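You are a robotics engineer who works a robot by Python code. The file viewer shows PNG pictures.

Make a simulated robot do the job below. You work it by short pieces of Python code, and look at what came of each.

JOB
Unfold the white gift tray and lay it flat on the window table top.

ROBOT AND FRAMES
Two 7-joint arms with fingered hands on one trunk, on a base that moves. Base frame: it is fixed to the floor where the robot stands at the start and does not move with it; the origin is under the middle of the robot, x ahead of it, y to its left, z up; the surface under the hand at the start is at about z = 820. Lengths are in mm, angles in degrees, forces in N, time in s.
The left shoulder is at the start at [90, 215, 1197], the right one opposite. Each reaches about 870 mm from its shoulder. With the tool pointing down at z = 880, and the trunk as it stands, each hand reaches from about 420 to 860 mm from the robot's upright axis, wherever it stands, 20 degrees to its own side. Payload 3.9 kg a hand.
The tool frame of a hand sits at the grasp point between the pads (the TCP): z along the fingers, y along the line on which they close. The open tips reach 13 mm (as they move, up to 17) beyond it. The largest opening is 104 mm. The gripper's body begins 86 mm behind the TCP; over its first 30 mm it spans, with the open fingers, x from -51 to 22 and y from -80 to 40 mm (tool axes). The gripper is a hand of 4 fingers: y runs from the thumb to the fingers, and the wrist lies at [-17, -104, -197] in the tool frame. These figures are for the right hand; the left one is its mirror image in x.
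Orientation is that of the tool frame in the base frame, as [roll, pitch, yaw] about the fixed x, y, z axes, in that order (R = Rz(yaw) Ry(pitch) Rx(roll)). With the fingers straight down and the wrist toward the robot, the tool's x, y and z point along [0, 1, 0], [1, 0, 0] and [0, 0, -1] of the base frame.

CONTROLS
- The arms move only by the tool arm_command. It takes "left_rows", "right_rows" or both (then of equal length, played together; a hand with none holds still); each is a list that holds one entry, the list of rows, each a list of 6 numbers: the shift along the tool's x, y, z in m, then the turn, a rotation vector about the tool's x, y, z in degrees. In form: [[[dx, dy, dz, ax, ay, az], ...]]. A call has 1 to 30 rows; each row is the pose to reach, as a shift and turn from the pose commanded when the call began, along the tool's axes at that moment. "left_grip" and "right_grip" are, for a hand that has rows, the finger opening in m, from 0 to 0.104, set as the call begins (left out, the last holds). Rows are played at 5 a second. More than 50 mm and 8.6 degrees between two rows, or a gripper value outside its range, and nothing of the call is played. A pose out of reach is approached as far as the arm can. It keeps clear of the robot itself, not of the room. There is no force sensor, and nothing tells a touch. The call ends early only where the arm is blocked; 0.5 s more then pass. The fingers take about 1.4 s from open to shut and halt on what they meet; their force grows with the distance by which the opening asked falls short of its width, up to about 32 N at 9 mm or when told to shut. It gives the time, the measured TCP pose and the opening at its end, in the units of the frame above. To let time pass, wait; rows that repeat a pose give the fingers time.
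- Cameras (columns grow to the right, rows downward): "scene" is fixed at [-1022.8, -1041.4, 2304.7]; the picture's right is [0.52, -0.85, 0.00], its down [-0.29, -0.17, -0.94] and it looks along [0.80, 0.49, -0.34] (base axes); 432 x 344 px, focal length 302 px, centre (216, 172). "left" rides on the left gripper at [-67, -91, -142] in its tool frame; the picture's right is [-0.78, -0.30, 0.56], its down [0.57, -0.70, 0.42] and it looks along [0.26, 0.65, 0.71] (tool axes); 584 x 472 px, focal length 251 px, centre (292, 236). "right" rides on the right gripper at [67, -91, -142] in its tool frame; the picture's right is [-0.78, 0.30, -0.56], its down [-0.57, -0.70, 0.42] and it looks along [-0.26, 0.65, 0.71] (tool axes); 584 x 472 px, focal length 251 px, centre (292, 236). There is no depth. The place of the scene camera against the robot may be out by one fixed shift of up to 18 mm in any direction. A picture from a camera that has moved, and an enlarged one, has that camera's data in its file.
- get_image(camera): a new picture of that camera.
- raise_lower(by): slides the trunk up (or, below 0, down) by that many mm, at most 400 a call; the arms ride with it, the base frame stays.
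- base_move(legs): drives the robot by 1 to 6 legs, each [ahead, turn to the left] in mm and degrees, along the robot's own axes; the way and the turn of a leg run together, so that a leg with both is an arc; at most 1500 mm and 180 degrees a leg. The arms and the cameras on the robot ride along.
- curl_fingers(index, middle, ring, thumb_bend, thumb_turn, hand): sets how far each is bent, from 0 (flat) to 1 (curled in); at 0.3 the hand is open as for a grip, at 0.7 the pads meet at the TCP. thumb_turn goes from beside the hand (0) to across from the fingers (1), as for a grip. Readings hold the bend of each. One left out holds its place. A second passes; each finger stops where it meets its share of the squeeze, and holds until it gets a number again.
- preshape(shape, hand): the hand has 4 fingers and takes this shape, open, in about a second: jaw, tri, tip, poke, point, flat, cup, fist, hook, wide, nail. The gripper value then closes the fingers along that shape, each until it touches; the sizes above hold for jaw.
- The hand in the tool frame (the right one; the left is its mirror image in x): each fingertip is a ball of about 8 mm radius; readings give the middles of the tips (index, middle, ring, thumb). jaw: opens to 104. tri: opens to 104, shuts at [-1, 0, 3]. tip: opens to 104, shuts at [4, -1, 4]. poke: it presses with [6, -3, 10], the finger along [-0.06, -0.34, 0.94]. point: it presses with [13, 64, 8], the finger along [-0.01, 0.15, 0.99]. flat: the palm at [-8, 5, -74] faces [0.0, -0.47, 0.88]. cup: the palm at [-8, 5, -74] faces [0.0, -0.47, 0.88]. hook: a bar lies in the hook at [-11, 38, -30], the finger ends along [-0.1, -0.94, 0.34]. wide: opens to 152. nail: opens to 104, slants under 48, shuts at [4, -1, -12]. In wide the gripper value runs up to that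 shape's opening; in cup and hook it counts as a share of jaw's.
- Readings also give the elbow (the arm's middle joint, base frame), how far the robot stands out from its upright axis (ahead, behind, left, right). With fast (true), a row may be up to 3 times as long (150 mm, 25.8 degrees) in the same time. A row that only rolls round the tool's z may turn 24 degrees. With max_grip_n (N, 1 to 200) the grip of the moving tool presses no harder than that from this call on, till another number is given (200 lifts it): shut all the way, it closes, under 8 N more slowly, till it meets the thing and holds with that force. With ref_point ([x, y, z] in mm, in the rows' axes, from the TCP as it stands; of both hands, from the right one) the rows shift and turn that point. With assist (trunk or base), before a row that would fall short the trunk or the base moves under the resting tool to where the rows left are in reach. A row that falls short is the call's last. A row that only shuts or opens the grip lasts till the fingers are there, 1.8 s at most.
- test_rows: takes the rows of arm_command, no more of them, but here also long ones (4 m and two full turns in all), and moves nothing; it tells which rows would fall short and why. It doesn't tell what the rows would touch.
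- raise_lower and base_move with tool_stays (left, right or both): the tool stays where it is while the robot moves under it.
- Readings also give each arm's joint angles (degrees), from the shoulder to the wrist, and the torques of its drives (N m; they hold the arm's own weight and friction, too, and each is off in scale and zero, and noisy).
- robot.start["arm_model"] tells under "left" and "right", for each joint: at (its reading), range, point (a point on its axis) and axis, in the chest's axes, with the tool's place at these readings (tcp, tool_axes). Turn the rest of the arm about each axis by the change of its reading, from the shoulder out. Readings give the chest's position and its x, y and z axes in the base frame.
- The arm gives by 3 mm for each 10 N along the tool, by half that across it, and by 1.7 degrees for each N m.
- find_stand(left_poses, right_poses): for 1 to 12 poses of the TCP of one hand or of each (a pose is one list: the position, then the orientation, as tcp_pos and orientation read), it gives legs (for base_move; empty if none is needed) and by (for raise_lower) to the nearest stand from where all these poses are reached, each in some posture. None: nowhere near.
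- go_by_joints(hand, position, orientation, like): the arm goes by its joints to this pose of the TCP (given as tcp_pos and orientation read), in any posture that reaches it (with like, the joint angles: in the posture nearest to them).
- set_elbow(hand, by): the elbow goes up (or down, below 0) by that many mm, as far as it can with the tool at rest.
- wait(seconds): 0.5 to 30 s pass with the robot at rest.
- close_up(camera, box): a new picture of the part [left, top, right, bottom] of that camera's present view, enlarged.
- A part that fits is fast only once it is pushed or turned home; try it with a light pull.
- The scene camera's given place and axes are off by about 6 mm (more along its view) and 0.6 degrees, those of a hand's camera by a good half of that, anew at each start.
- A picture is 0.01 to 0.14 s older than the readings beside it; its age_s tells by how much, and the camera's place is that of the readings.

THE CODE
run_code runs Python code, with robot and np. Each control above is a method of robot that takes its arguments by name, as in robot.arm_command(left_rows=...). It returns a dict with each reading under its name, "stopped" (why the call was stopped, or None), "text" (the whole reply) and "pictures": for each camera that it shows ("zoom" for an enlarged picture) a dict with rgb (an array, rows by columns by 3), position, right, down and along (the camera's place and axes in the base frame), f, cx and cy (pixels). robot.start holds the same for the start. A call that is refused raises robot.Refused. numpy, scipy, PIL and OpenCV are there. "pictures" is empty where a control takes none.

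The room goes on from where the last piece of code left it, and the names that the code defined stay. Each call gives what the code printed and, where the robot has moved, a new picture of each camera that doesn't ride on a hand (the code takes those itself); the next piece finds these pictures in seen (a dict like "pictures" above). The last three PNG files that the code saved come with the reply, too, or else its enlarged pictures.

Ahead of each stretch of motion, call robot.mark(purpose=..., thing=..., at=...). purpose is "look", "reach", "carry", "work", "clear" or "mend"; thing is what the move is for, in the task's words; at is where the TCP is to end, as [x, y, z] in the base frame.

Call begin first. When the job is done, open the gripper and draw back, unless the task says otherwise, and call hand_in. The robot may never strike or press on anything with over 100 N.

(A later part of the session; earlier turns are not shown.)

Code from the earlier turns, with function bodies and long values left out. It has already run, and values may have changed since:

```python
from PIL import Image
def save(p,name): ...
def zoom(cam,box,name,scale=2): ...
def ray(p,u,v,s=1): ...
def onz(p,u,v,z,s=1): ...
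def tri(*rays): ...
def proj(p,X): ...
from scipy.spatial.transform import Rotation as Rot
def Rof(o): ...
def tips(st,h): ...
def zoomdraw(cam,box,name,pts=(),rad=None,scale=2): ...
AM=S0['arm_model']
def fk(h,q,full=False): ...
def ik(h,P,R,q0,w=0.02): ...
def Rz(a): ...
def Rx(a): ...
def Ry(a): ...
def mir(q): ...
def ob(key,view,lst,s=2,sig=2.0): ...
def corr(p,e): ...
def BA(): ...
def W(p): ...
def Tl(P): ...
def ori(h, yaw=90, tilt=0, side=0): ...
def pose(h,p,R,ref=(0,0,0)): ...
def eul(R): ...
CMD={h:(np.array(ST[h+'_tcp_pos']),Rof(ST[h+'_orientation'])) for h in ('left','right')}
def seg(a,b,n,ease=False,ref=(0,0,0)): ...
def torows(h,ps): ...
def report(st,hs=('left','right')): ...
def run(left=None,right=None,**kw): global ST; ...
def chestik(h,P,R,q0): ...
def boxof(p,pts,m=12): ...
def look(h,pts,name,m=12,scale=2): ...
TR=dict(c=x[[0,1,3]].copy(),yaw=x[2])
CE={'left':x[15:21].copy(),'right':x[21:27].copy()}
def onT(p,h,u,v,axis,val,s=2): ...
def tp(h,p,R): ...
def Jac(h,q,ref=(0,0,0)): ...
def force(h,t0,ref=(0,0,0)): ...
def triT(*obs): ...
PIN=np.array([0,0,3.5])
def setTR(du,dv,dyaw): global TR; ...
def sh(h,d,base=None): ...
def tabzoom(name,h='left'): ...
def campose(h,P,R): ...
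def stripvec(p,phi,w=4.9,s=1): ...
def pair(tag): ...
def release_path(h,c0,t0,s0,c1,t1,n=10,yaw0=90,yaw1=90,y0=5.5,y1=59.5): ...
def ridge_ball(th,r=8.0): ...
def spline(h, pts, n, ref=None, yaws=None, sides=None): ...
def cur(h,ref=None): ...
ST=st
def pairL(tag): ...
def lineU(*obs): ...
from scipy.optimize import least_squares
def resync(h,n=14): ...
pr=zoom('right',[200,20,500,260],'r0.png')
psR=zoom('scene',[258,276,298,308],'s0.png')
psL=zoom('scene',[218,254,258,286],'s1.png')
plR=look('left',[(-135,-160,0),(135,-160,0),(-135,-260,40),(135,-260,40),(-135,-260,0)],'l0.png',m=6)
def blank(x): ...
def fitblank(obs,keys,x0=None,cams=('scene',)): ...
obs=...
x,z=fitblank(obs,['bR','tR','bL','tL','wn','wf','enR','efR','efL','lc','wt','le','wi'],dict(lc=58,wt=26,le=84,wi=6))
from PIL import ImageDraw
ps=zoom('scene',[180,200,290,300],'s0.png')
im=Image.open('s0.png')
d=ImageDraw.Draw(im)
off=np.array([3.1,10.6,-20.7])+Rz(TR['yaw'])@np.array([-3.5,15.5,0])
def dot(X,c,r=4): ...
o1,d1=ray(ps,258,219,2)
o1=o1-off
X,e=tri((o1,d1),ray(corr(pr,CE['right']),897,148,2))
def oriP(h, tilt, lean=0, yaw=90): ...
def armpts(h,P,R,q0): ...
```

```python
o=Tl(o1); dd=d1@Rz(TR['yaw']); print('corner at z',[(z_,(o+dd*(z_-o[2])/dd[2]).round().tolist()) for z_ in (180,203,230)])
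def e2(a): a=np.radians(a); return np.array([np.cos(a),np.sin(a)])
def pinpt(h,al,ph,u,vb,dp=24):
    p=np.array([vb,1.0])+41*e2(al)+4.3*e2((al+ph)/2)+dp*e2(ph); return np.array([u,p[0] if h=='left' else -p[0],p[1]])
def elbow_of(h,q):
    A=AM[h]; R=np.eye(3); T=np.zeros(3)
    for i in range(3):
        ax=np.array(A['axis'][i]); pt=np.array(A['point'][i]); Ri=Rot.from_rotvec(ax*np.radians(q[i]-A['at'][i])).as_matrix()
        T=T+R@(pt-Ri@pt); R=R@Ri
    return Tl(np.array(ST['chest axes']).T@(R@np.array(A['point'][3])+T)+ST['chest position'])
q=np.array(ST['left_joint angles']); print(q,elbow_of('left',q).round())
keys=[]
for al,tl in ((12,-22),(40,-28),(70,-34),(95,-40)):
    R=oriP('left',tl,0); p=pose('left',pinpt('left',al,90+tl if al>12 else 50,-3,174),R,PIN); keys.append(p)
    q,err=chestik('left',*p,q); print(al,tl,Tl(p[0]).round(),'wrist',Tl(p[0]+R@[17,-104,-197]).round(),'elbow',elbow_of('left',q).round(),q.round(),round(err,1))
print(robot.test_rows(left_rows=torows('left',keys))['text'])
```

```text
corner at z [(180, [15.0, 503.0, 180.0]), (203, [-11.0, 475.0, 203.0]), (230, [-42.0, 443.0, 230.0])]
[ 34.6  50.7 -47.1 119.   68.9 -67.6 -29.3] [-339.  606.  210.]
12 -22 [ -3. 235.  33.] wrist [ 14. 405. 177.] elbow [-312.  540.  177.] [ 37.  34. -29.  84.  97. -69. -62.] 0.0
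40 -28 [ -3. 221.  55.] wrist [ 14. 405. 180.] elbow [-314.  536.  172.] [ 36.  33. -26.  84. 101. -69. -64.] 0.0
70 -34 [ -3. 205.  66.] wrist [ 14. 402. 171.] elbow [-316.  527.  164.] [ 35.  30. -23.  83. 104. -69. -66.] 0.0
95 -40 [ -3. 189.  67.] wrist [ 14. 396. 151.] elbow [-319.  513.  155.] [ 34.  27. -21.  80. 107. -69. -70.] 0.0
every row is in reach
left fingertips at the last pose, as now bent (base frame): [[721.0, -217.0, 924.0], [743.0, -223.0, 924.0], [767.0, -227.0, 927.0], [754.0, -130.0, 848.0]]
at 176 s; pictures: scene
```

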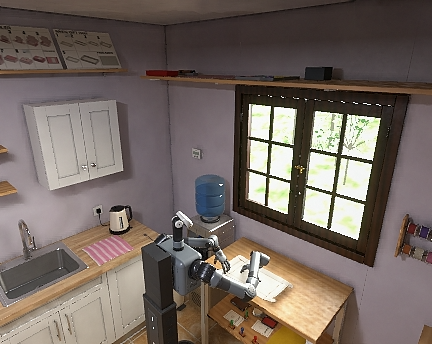

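```python
c0=cur('left',PIN); print(c0)
ps_=spline('left',[[*c0,8],[-100,254,30,6],[-75,244,40,-2],[-40,237,37,-13],[-8,234,32,-22]],10,ref=PIN,sides=[6,4,2,0,0])
robot.mark(purpose='reach',thing='left inner flap of the white gift tray',at=ps_[-1][0].round().tolist())
print(robot.test_rows(left_rows=torows('left',ps_))['text'][:60])
run(left=ps_,left_grip=0.040)
pl=look('left',[(-95,170,0),(-95,250,45),(20,250,45),(20,200,60),(-135,255,0)],'l0.png',m=15)
psL=zoom('scene',[212,250,258,287],'s0.png')
pr=zoom('right',[270,60,470,220],'r0.png')
```

```text
[-105.    257.92   12.29]
every row is in reach
left fingertips at the last pose, as n
t 179.7 stopped None
["left joints allow a turn about the tool's z of: [130.0, -160.0]"]
left tcp [-10.1 236.3  36.1] dev [-2.1  1.   0.8] rot [-0.2 -0.3 -0.1] w 39.6 bend [0.55, 0.55, 0.55, 0.56, 1.0] q [ 37.  38. -32.  87. 102. -66. -62.]
   tips [[-18.4, 208.9, 43.0], [1.1, 208.6, 42.4], [22.0, 210.3, 47.4], [-10.0, 261.8, 22.6]]
right tcp [-10.4  29.1   1.9] dev [ 0.6  5.1 12.9] rot [ 3.9 -0.9 -0.1] w 150.8 bend [0.14, 0.16, 0.13, 0.0, 0.96] q [ 38.  40. -34.  88.  82. -78. -58.]
   tips [[-24.8, 112.2, 11.5], [0.4, 113.8, 10.6], [26.7, 112.9, 15.4], [-11.1, -52.0, 20.3]]
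at 180 s; pictures: scene, l0.png, s0.png, r0.png
```

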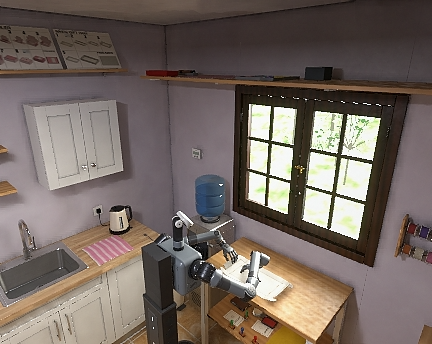

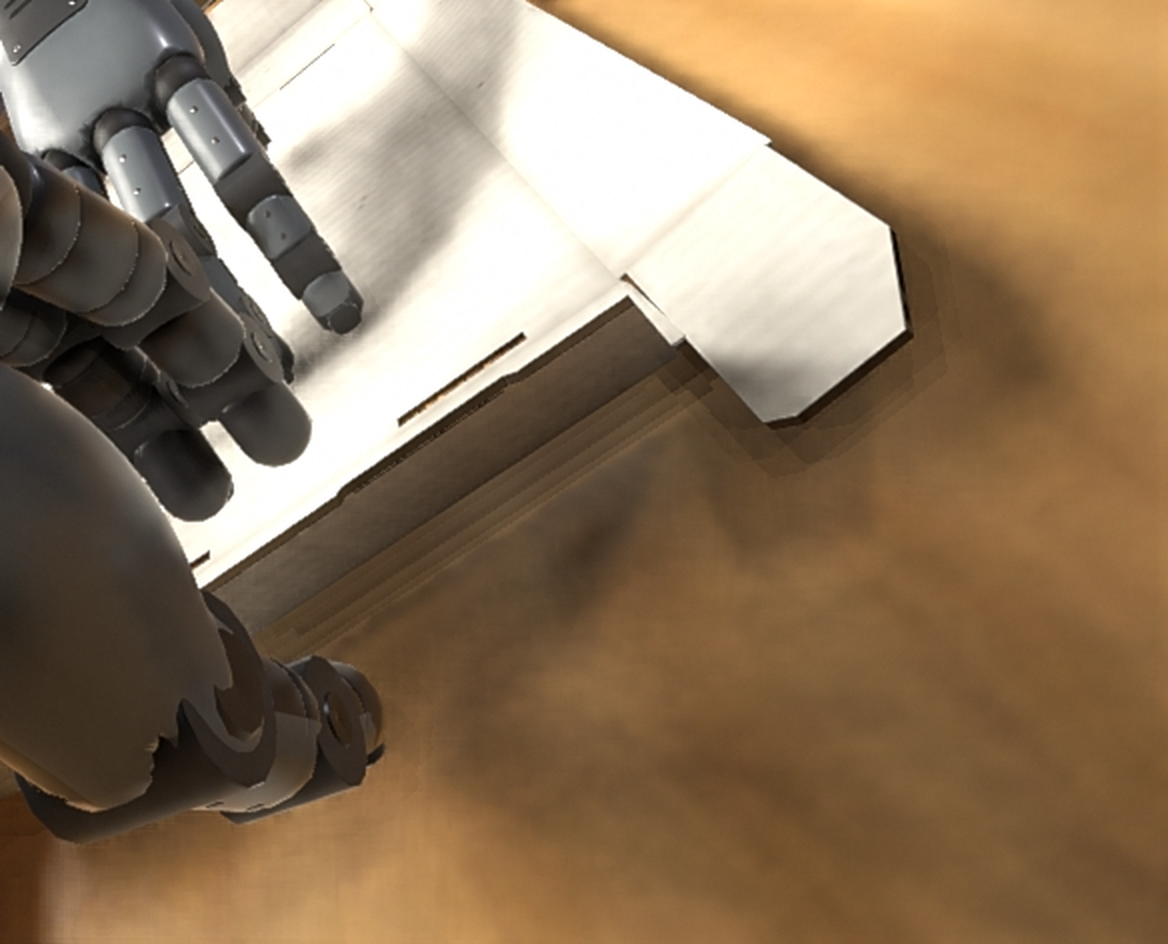

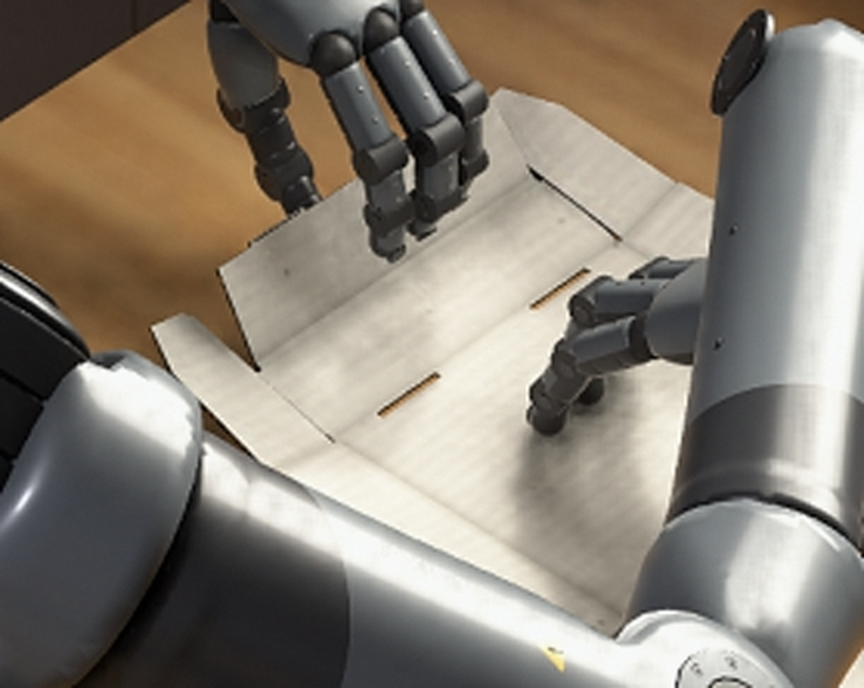

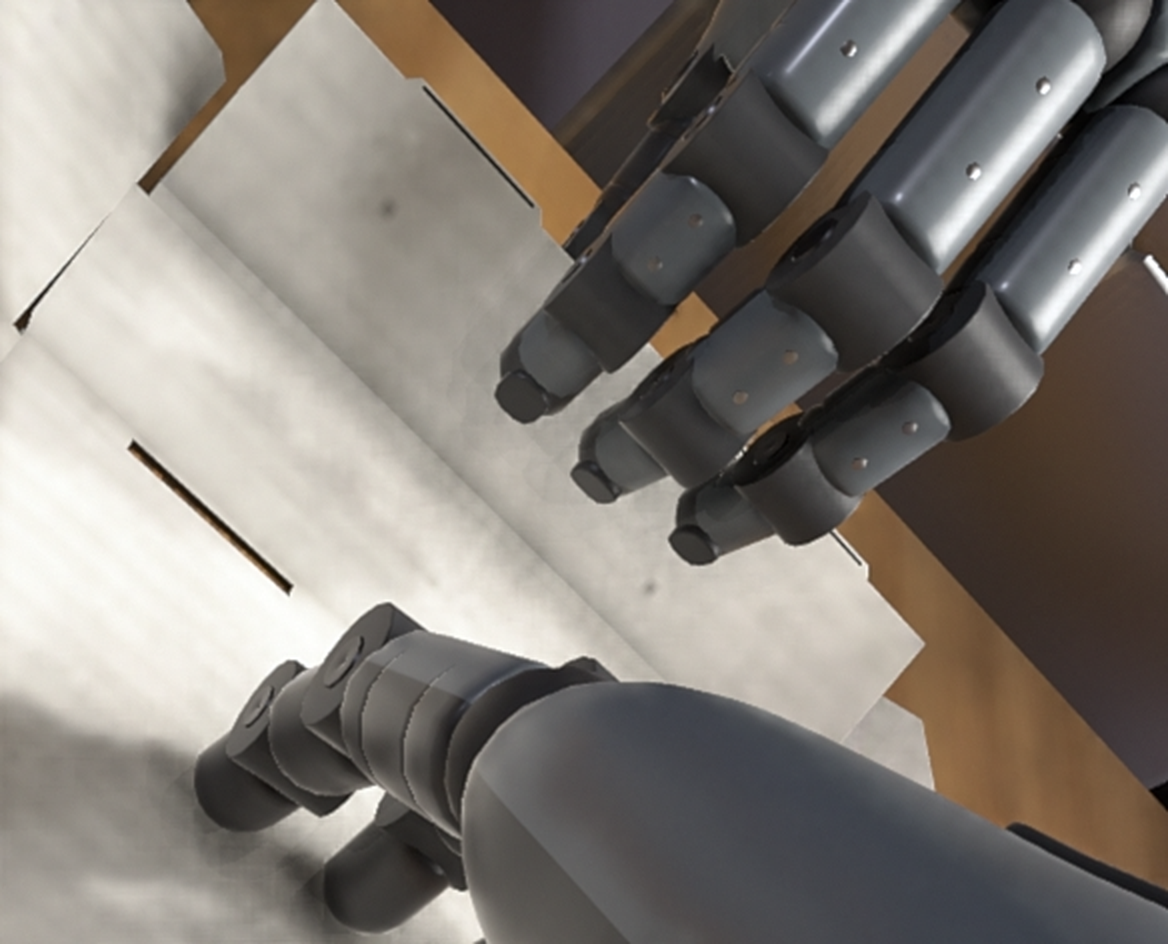

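```python
prz=zoom('right',[278,72,318,104],'r1.png')
plz=look('left',[(-92,205,5),(-80,225,20),(-92,225,5)],'l1.png',m=8)
obs=[(psL,'scene',dict(floornL=(333,441),floorfL=(621,241),wallfL=(681,183),earcfL=(560,104),eartfL=(498,88),ridgefL=(531,170),flapnL=(221,270),ridgenL=(257,371),eartnL=(152,328),earinL=(181,314))),
(pl,'left',dict(floornL=(622,277),wallnL=(770,142),earcnL=(889,226),eartnL=(906,328),earinL=(797,415),flapnL=(628,296),ridgenL=(683,341))),
(pr,'right',dict(floornL=(20,333),ridgenL=(139,184),flapfL=(924,644),earinL=(222,52)))]
x,z=fitblank(obs,['bL','tL','wn','wf','enL','efL'],dict(lc=59.5,wt=25.5,le=84,wi=8))
print({k:v.round(0).tolist() for k,v in blank(x).items() if k[:4] in('flap','eart','ridg','earc') and k[-1]=='L'})
```

```text
pose [  7.6   4.9   1.6 -19.4  16.   -3. ] rms 1.56
{'lc': 59.5, 'wt': 25.5, 'le': 84, 'wi': 8, 'bL': np.float64(13.7), 'tL': np.float64(37.2), 'wn': np.float64(12.9), 'wf': np.float64(8.7), 'enL': np.float64(11.7), 'efL': np.float64(13.3)}
{'ridgenL': [-92.0, 211.0, 11.0], 'flapnL': [-86.0, 240.0, 45.0], 'earcnL': [-127.0, 230.0, 22.0], 'eartnL': [-112.0, 254.0, 24.0], 'ridgefL': [92.0, 211.0, 11.0], 'flapfL': [86.0, 240.0, 45.0], 'earcfL': [128.0, 229.0, 21.0], 'eartfL': [113.0, 253.0, 25.0]}
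at 180 s; pictures: r1.png, l1.png
```

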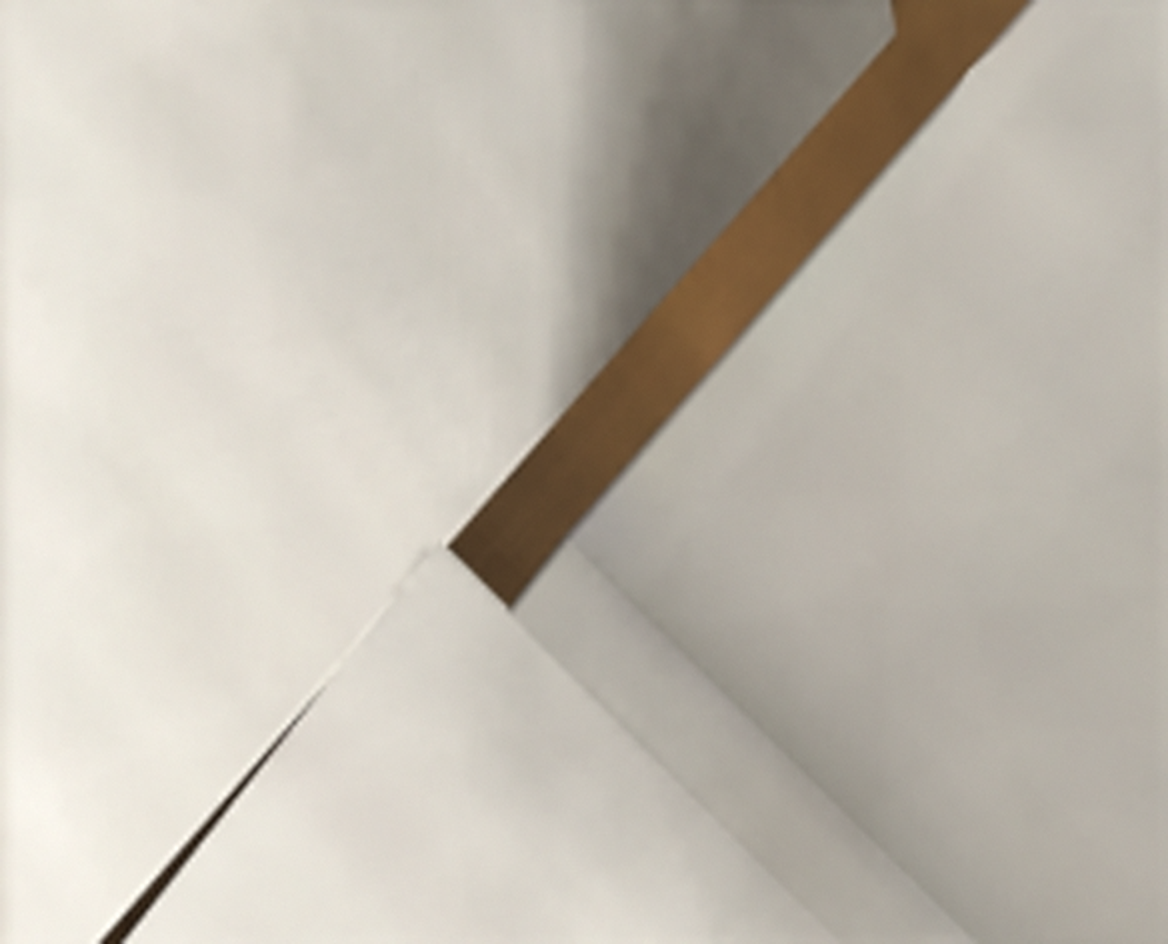

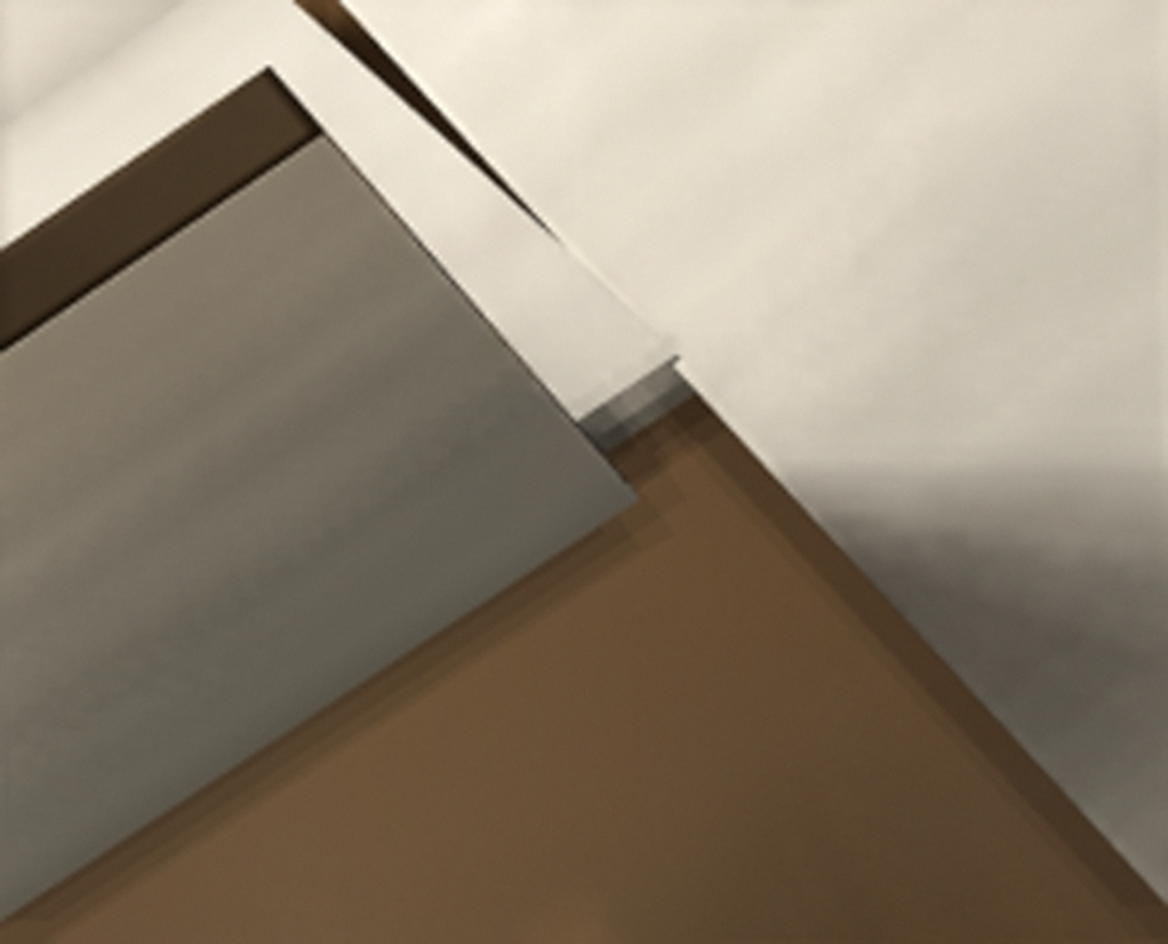

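```python
CMD['left']=sh('left',(-1.5,0.8,0.6))
tgt=pose('left',pinpt('left',26,62,-9,174.5,dp=21),oriP('left',-28),PIN)
robot.mark(purpose='reach',thing='left inner flap of the white gift tray',at=tgt[0].round().tolist())
ps_=seg(CMD['left'],tgt,2,ref=PIN)+[tgt]*2
run(left=ps_,left_grip=0.0)
pl=look('left',[(-95,170,0),(-95,250,65),(20,250,45),(20,200,60),(-135,255,0)],'l0.png',m=15)
psL=zoom('scene',[212,248,258,285],'s0.png')
pr=zoom('right',[270,40,470,220],'r0.png')
```

```text
t 180.9 stopped None
["left joints allow a turn about the tool's z of: [130.0, -210.0]"]
left tcp [ -9.9 224.8  45.5] dev [-0.9 -1.1  1.9] rot [-0.1  0.2 -0.4] w 8.8 bend [0.66, 0.67, 0.66, 0.67, 1.0] q [ 36.  36. -30.  85. 105. -66. -66.]
   tips [[-18.0, 211.3, 47.9], [1.1, 212.4, 47.2], [21.2, 213.7, 52.1], [-10.0, 235.8, 35.6]]
right tcp [-10.4  29.1   1.9] dev [ 0.6  5.1 12.9] rot [ 3.9 -0.9 -0.1] w 150.8 bend [0.14, 0.16, 0.13, 0.0, 0.96] q [ 38.  40. -34.  88.  82. -78. -58.]
   tips [[-24.8, 112.2, 11.5], [0.4, 113.8, 10.6], [26.7, 112.9, 15.4], [-11.1, -52.0, 20.3]]
at 181 s; pictures: scene, l0.png, s0.png, r0.png
```

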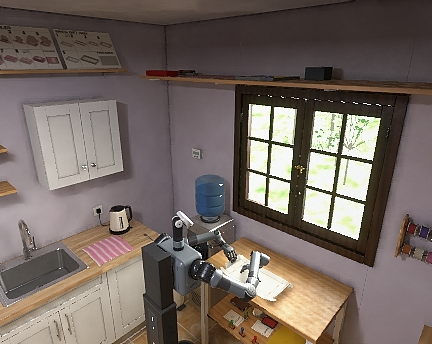

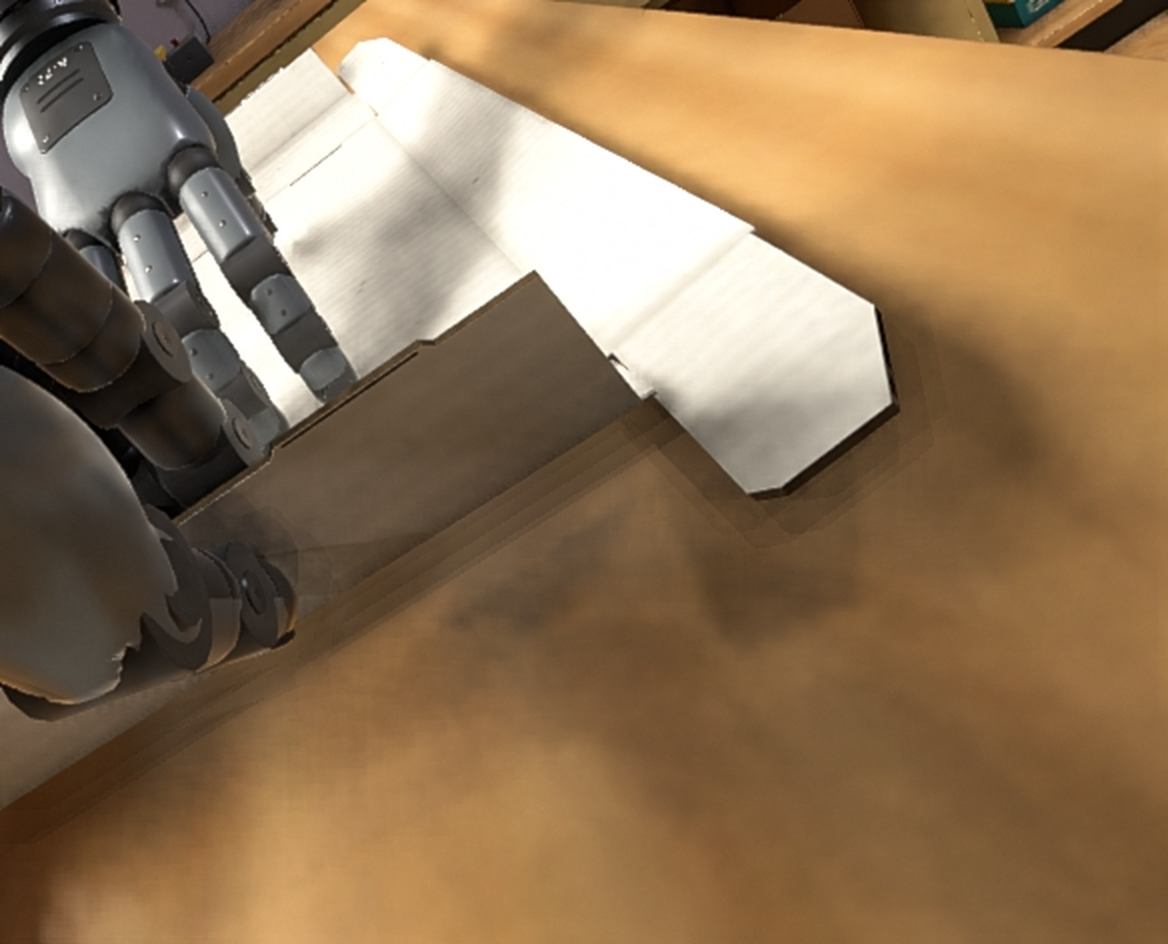

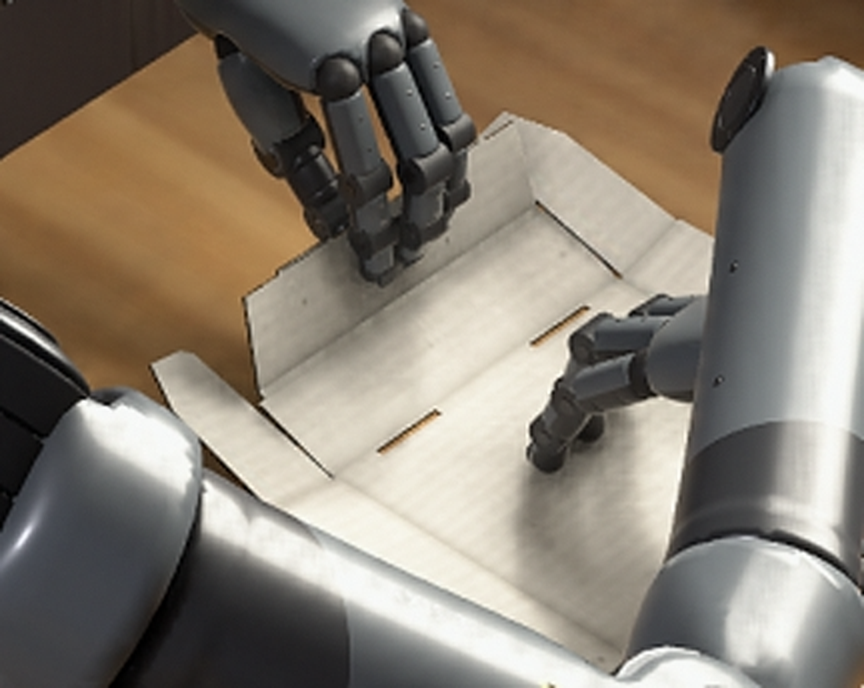

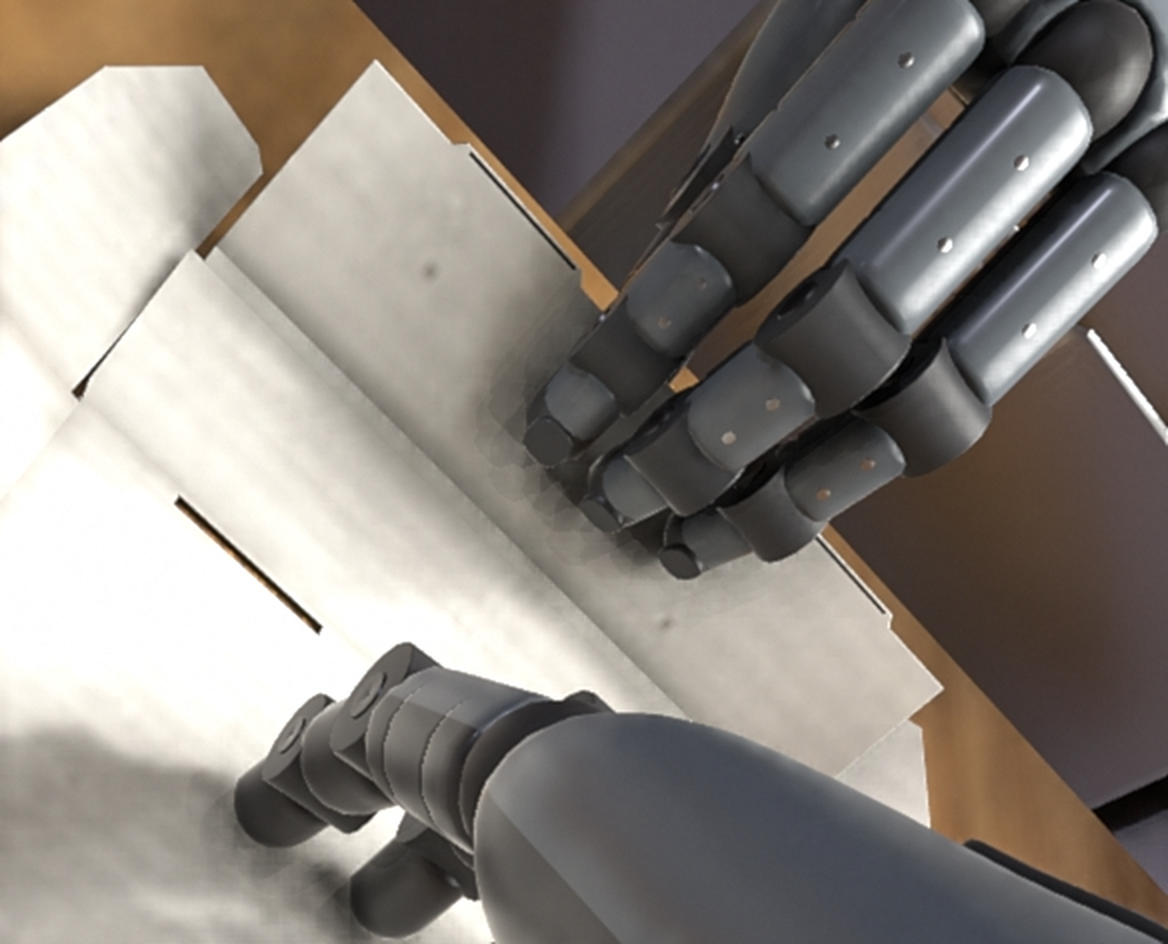

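```python
r=robot.get_image(camera='left'); print(r['text'][:1500])
pl=look('left',[(-95,170,0),(-95,250,65),(20,250,45),(20,200,60),(-135,255,0)],'l0.png',m=15)
psL=zoom('scene',[212,248,258,285],'s0.png')
pr=zoom('right',[270,40,470,220],'r0.png')
```

```text
taken
at 181 s; pictures: l0.png, s0.png, r0.png
```

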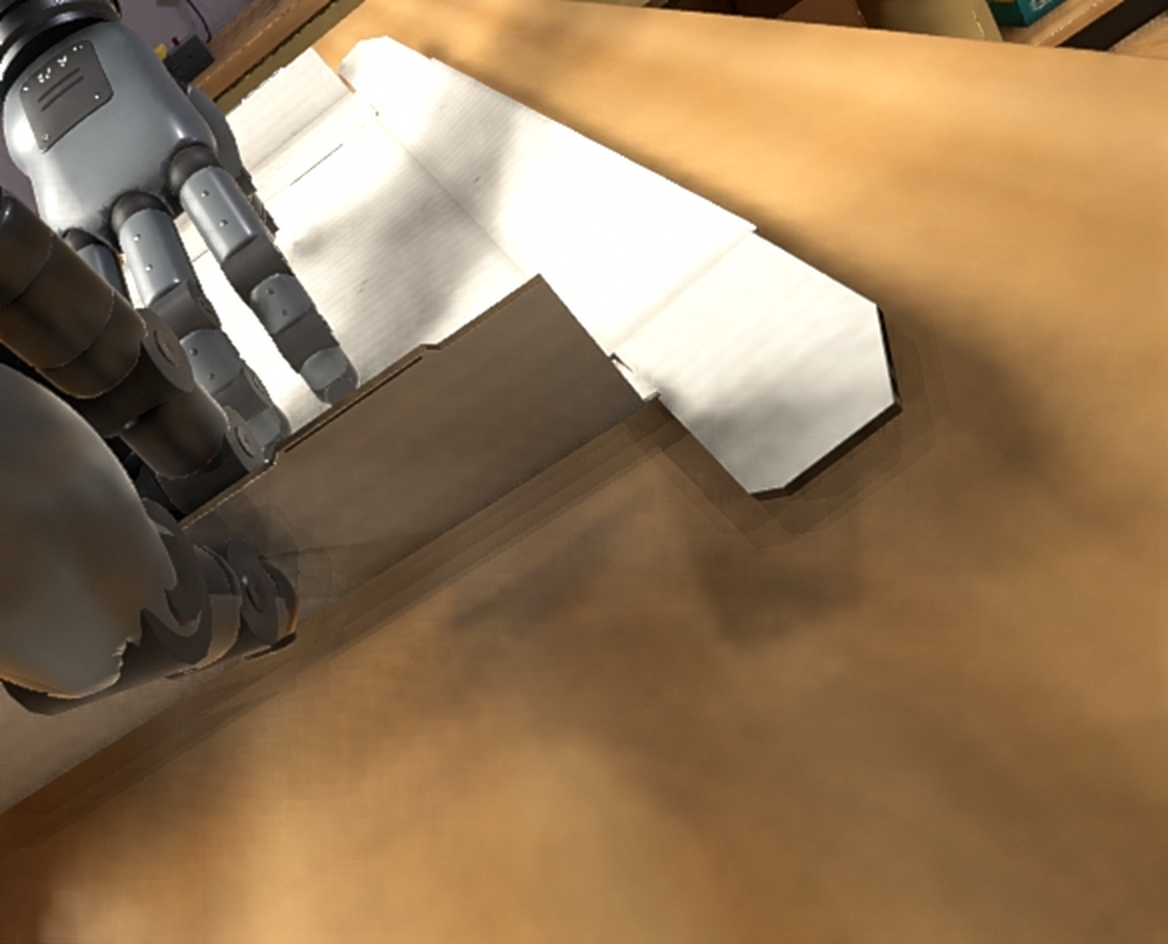

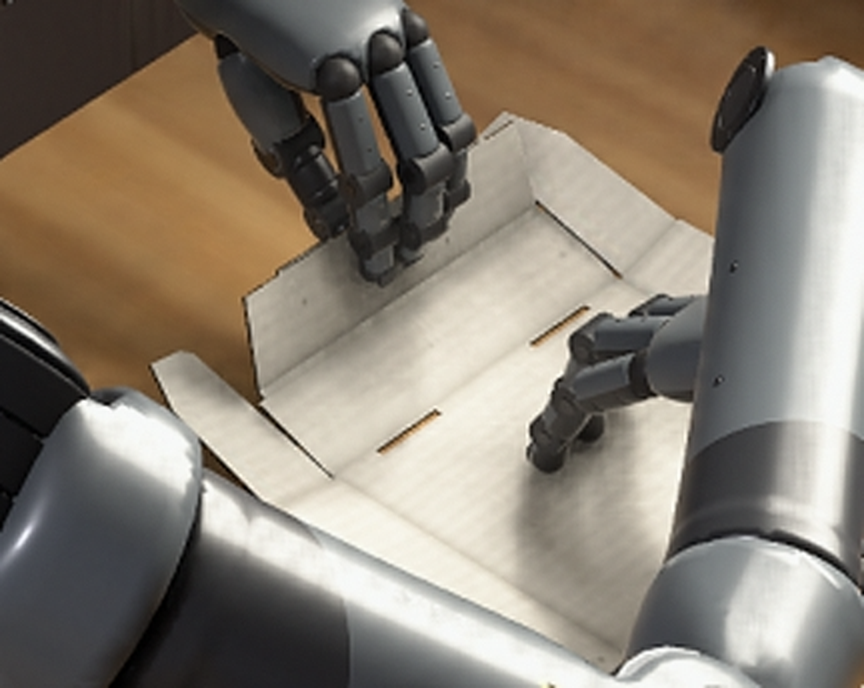

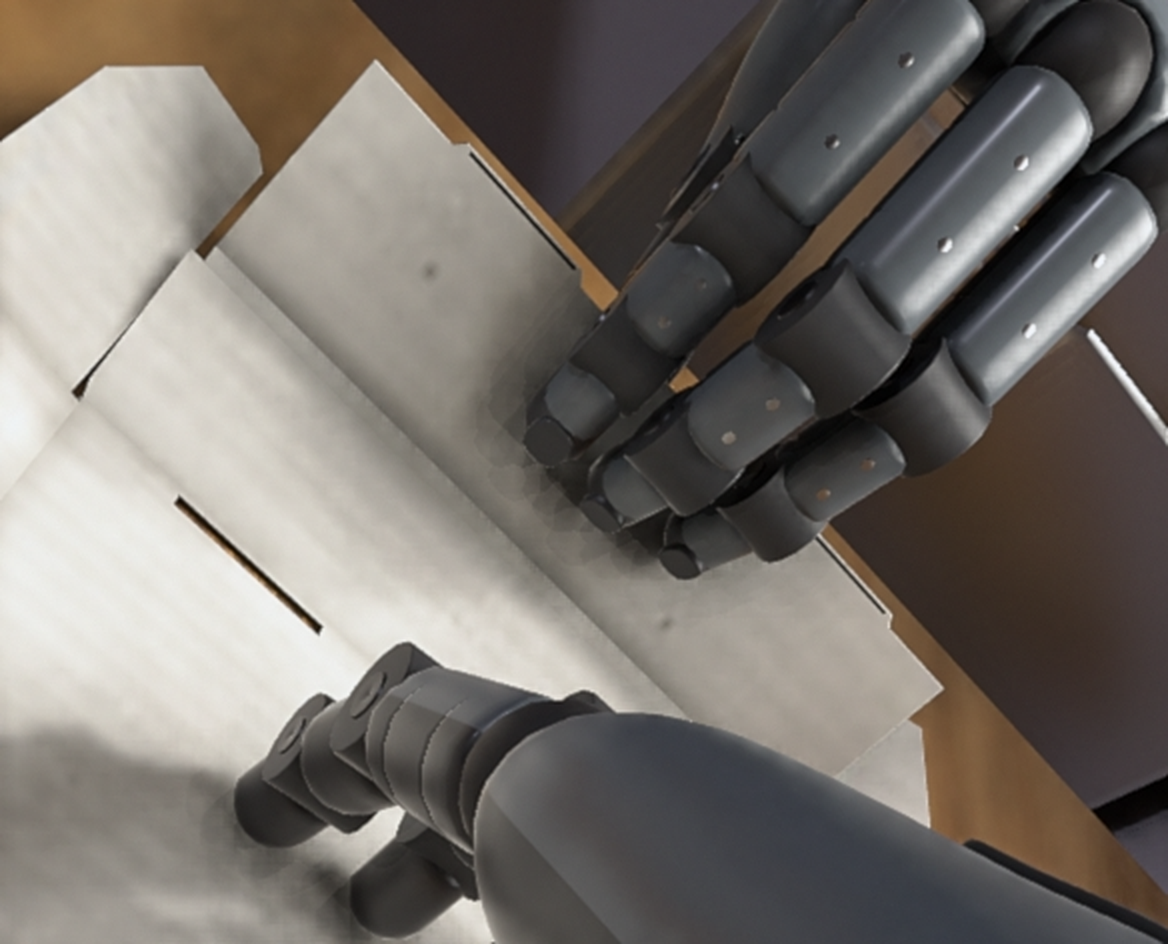

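```python
obs=[(psL,'scene',dict(floornL=(333,477),floorfL=(621,276),ridgefL=(535,203),flapnL=(246,297),flapfL=(514,117),ridgenL=(261,404))),
(pl,'left',dict(floornL=(612,355),flapnL=(540,275),ridgenL=(657,396))),
(pr,'right',dict(floornL=(78,399),ridgenL=(194,251),flapfL=(943,688),flapnL=(376,61)))]
x,z=fitblank(obs,['bL','tL'],dict(lc=59.5,wt=25.5,le=84,wi=8))
for a,b in (((540,275),(376,61)),((657,396),(194,251)),((612,355),(78,399)),((424,343),(470,143))):
    print(triT((pl,'left',*a),(pr,'right',*b)))
print(ST['left_fingertips'],ST['left_joint torques'])
plz=look('left',[(-30,215,30),(-30,235,60),(10,215,30),(10,240,60),(-10,240,25)],'l1.png',m=12)
```

```text
pose [  6.8   4.9   1.7 -31.7   9.2   9. ] rms 1.27
{'lc': 59.5, 'wt': 25.5, 'le': 84, 'wi': 8, 'bL': np.float64(18.0), 'tL': np.float64(56.4)}
(array([-84.76, 227.97,  55.37]), [0.5, 0.5])
(array([-90.32, 214.32,  14.57]), [0.7, 0.7])
(array([-90.8 , 172.46,   0.77]), [0.3, 0.3])
(array([-63.58, 229.03,  57.57]), [0.3, 0.3])
[[-8.1, 13.1, 4.3], [11.0, 11.7, 4.2], [31.1, 12.8, -0.8], [-0.2, -14.3, 3.5]] [17.07, 3.91, 6.01, 5.08, 0.36, 0.61, -0.13]
at 181 s; pictures: l1.png
```

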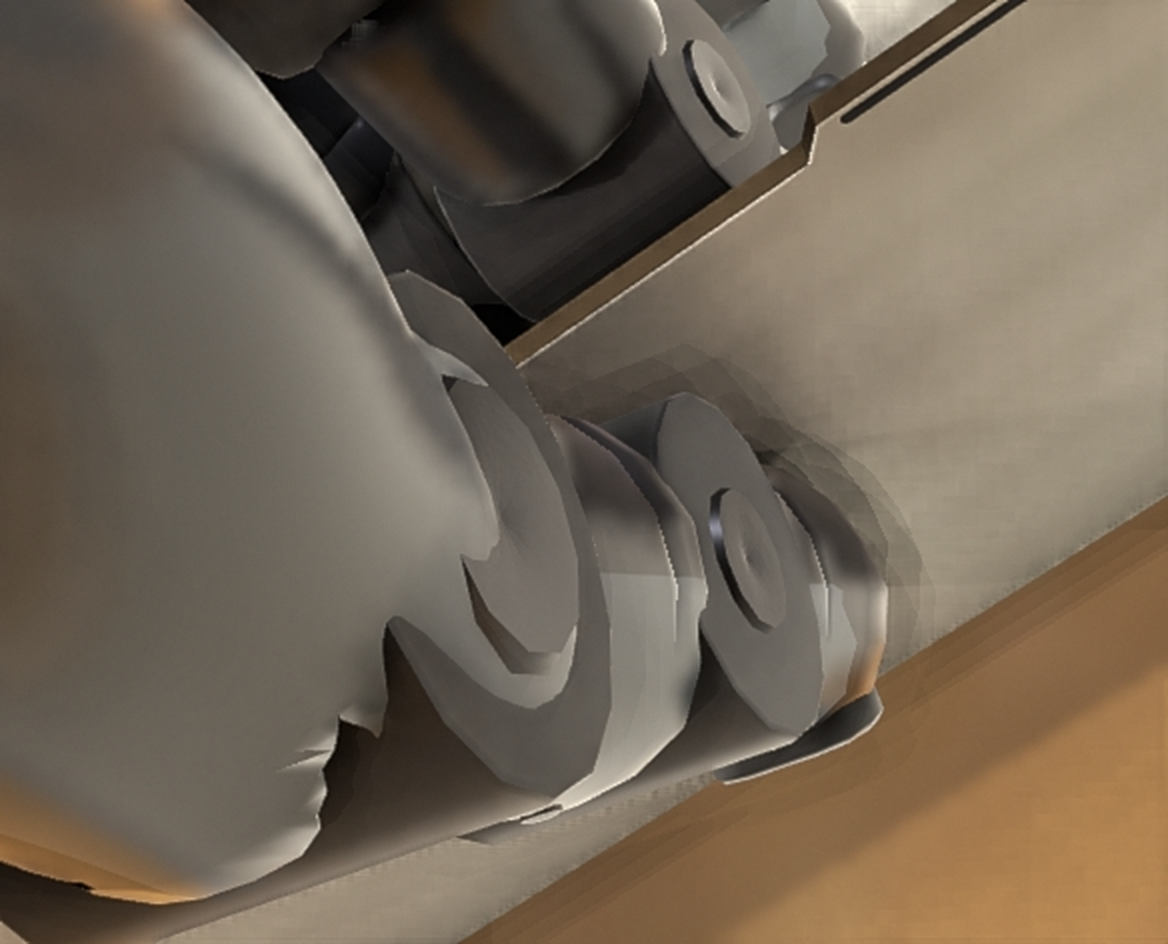

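```python
ST=robot.wait(seconds=0.5); report(ST); print(ST['left_fingertips'])
```

```text
left tcp [-10.1 225.3  45.5] dev [-1.1 -0.7  1.9] rot [ 0.1 -0.1 -0.3] w 0.1 bend [0.71, 0.71, 0.7, 0.72, 1.0] q [ 36.  36. -30.  85. 105. -66. -66.]
   tips [[-17.2, 217.8, 44.1], [0.8, 219.0, 45.8], [20.3, 218.7, 47.3], [-9.0, 229.4, 40.9]]
right tcp [-10.4  29.    1.9] dev [ 0.6  5.  12.9] rot [ 3.9 -0.9 -0.1] w 150.8 bend [0.14, 0.16, 0.13, 0.0, 0.96] q [ 38.  41. -34.  88.  82. -78. -58.]
   tips [[-24.8, 112.1, 11.5], [0.4, 113.7, 10.6], [26.7, 112.8, 15.4], [-11.1, -52.1, 20.3]]
[[-7.1, 6.0, 4.7], [10.9, 5.6, 2.6], [30.4, 6.5, 1.4], [1.1, -5.8, 2.1]]
at 182 s; pictures: scene
```

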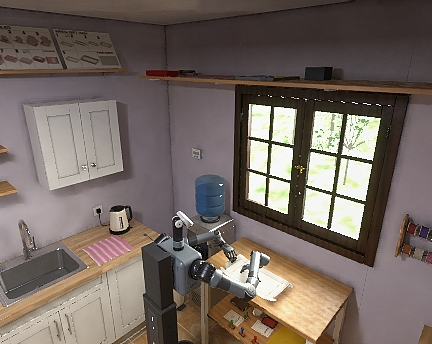

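```python
def bendpose(h,al,ph,tl,u,vb,dp,off=(0,0,0)):
    return pose(h,pinpt(h,al,ph,u,vb,dp)+np.array(off),oriP(h,tl),PIN)
def bendpath(h,keys,n,u,vb,dp,off=(0,0,0)):
    from scipy.interpolate import PchipInterpolator
    k=np.array(keys,float); s=np.r_[0,np.cumsum(np.linalg.norm(np.diff(k,axis=0),axis=1))]; f=PchipInterpolator(s,k)
    return [bendpose(h,*f(t*s[-1]),u,vb,dp,off) for t in np.linspace(0,1,n+1)[1:]]
print(cur('left',PIN).round(1),pinpt('left',18,73,-9,175.5,26).round(1))
ps_=bendpath('left',[(18,73,-28),(38,70,-30),(55,66,-33),(66,64,-37),(80,57,-41),(93,54,-43)],12,-9,175.5,26,off=(0,0.3,-1.2))
robot.mark(purpose='work',thing='ridge creases of the left flap of the white gift tray',at=ps_[-1][0].round().tolist())
print(robot.test_rows(left_rows=torows('left',ps_))['text'][:60])
run(left=ps_)
pl=look('left',[(-95,170,0),(-95,210,85),(20,210,85),(20,170,60),(-135,255,0)],'l0.png',m=15)
psL=zoom('scene',[212,246,258,283],'s0.png')
pr=zoom('right',[270,20,470,220],'r0.png')
```

```text
[ -9.  224.3  40.5] [ -9.  225.1  41.6]
every row is in reach
left fingertips at the last pose, as n
t 184.7 stopped None
["left joints allow a turn about the tool's z of: [120.0, -40.0]"]
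left tcp [ -8.1 193.1  70.4] dev [0.9 0.5 1.9] rot [ 0.  -0.1  0. ] w 0.1 bend [0.71, 0.71, 0.7, 0.72, 1.0] q [ 33.  30. -23.  81. 114. -67. -74.]
   tips [[-14.8, 187.3, 72.7], [2.8, 187.2, 72.3], [22.3, 187.4, 73.8], [-8.7, 196.6, 64.8]]
right tcp [-11.3  31.    2.3] dev [-0.3  7.  13.3] rot [ 3.9 -0.9 -0. ] w 150.8 bend [0.14, 0.16, 0.13, 0.0, 0.96] q [ 38.  40. -34.  88.  82. -78. -58.]
   tips [[-25.8, 114.1, 11.9], [-1.3, 115.3, 11.9], [25.7, 114.8, 15.8], [-11.8, -50.1, 20.7]]
at 185 s; pictures: scene, l0.png, s0.png, r0.png
```

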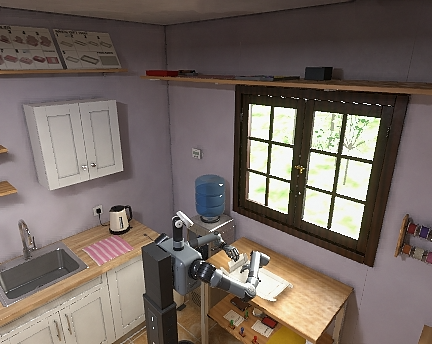

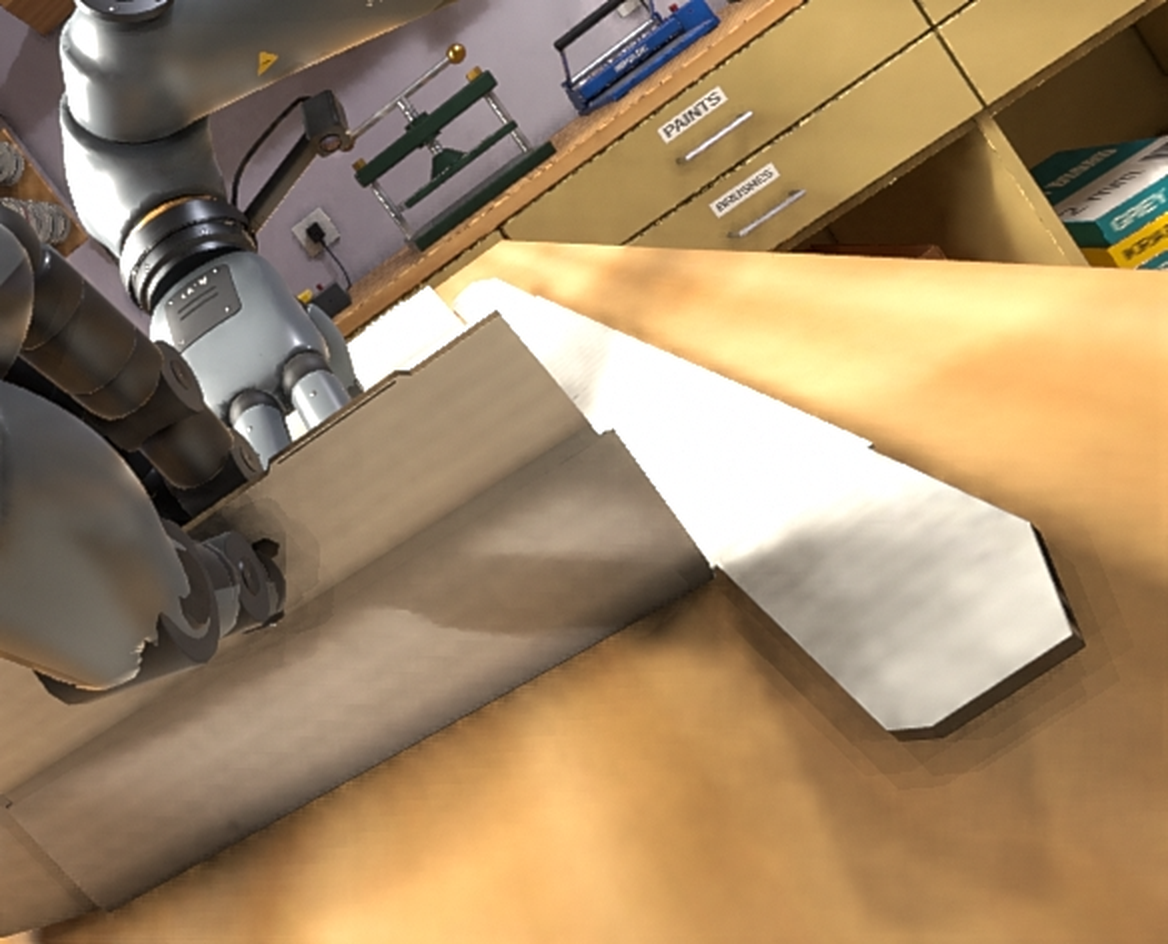

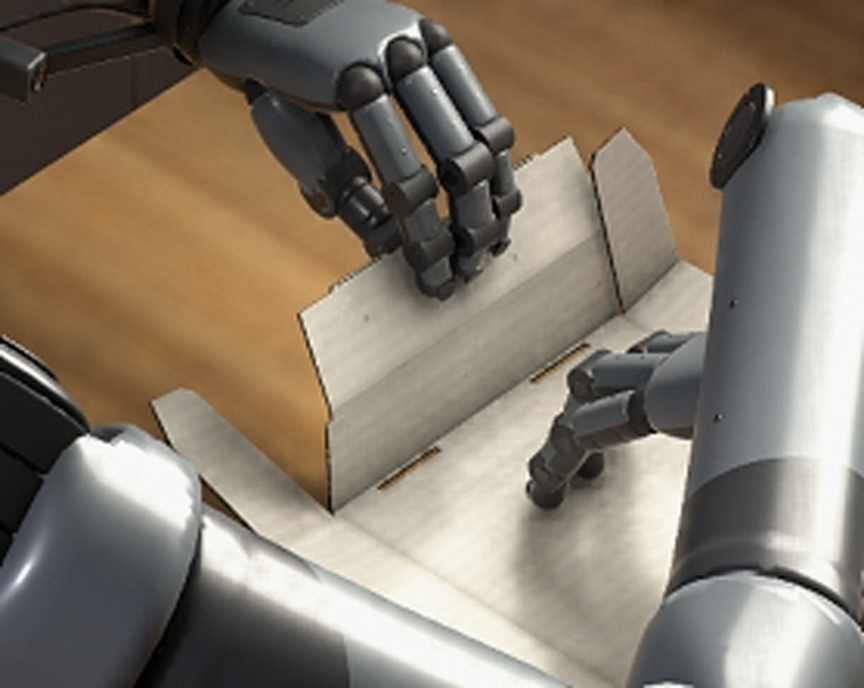

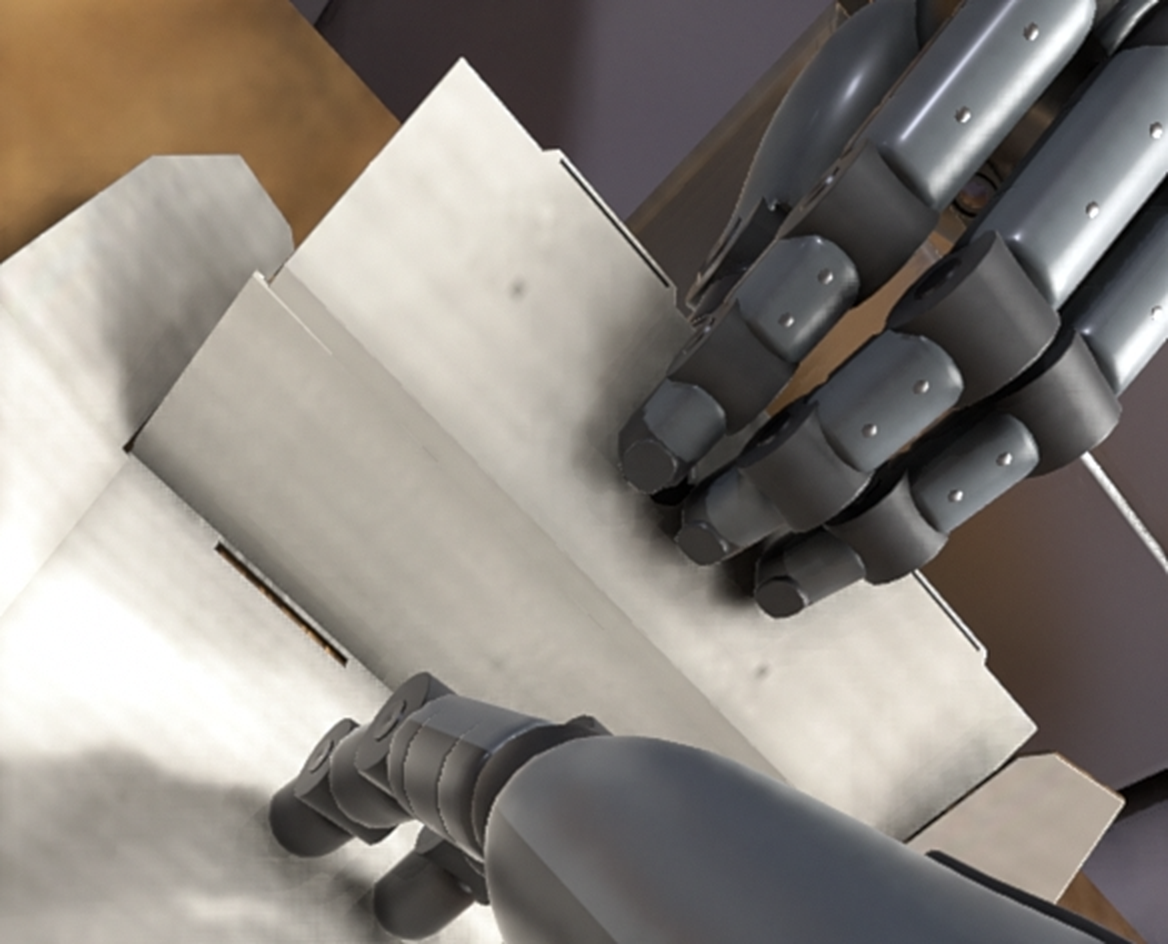

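```python
for a,b in (((498,313),(462,58)),((612,430),(256,272)),((714,570),(127,450)),((398,372),(560,150))):
    print(triT((pl,'left',*a),(pr,'right',*b)))
obs=[(psL,'scene',dict(floornL=(332,515),floorfL=(622,314),ridgenL=(328,423),ridgefL=(603,234),flapnL=(301,315),flapfL=(570,137),wallfL=(679,260),earcfL=(651,160),eartfL=(626,128))),
(pl,'left',dict(floornL=(714,570),flapnL=(498,313),ridgenL=(612,430),floorfL=(104,910),ridgefL=(6,802))),
(pr,'right',dict(floornL=(127,450),ridgenL=(256,272),flapfL=(1036,728),flapnL=(462,58),eartfL=(1124,798)))]
x,z=fitblank(obs,['bL','tL','wf','efL'],dict(lc=59.5,wt=25.5,le=84,wi=8,bL=80,tL=-20,efL=70))
plz=look('left',[(60,170,0),(120,170,0),(60,200,85),(120,200,85)],'l1.png',m=12)
psz=zoom('scene',[236,250,254,265],'s1.png')
```

```text
(array([-84.92, 198.04,  81.37]), [0.5, 0.5])
(array([-90.78, 176.48,  42.57]), [0.7, 0.7])
(array([-91.05, 172.19,   1.47]), [0.7, 0.7])
(array([-63.65, 199.53,  83.17]), [0.2, 0.2])
pose [  1.9   1.    0.6   5.2  28.3 -22.3] rms 1.16
{'lc': 59.5, 'wt': 25.5, 'le': 84, 'wi': 8, 'bL': np.float64(82.1), 'tL': np.float64(-20.2), 'efL': np.float64(84.9), 'wf': np.float64(11.8)}
at 185 s; pictures: l1.png, s1.png
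```

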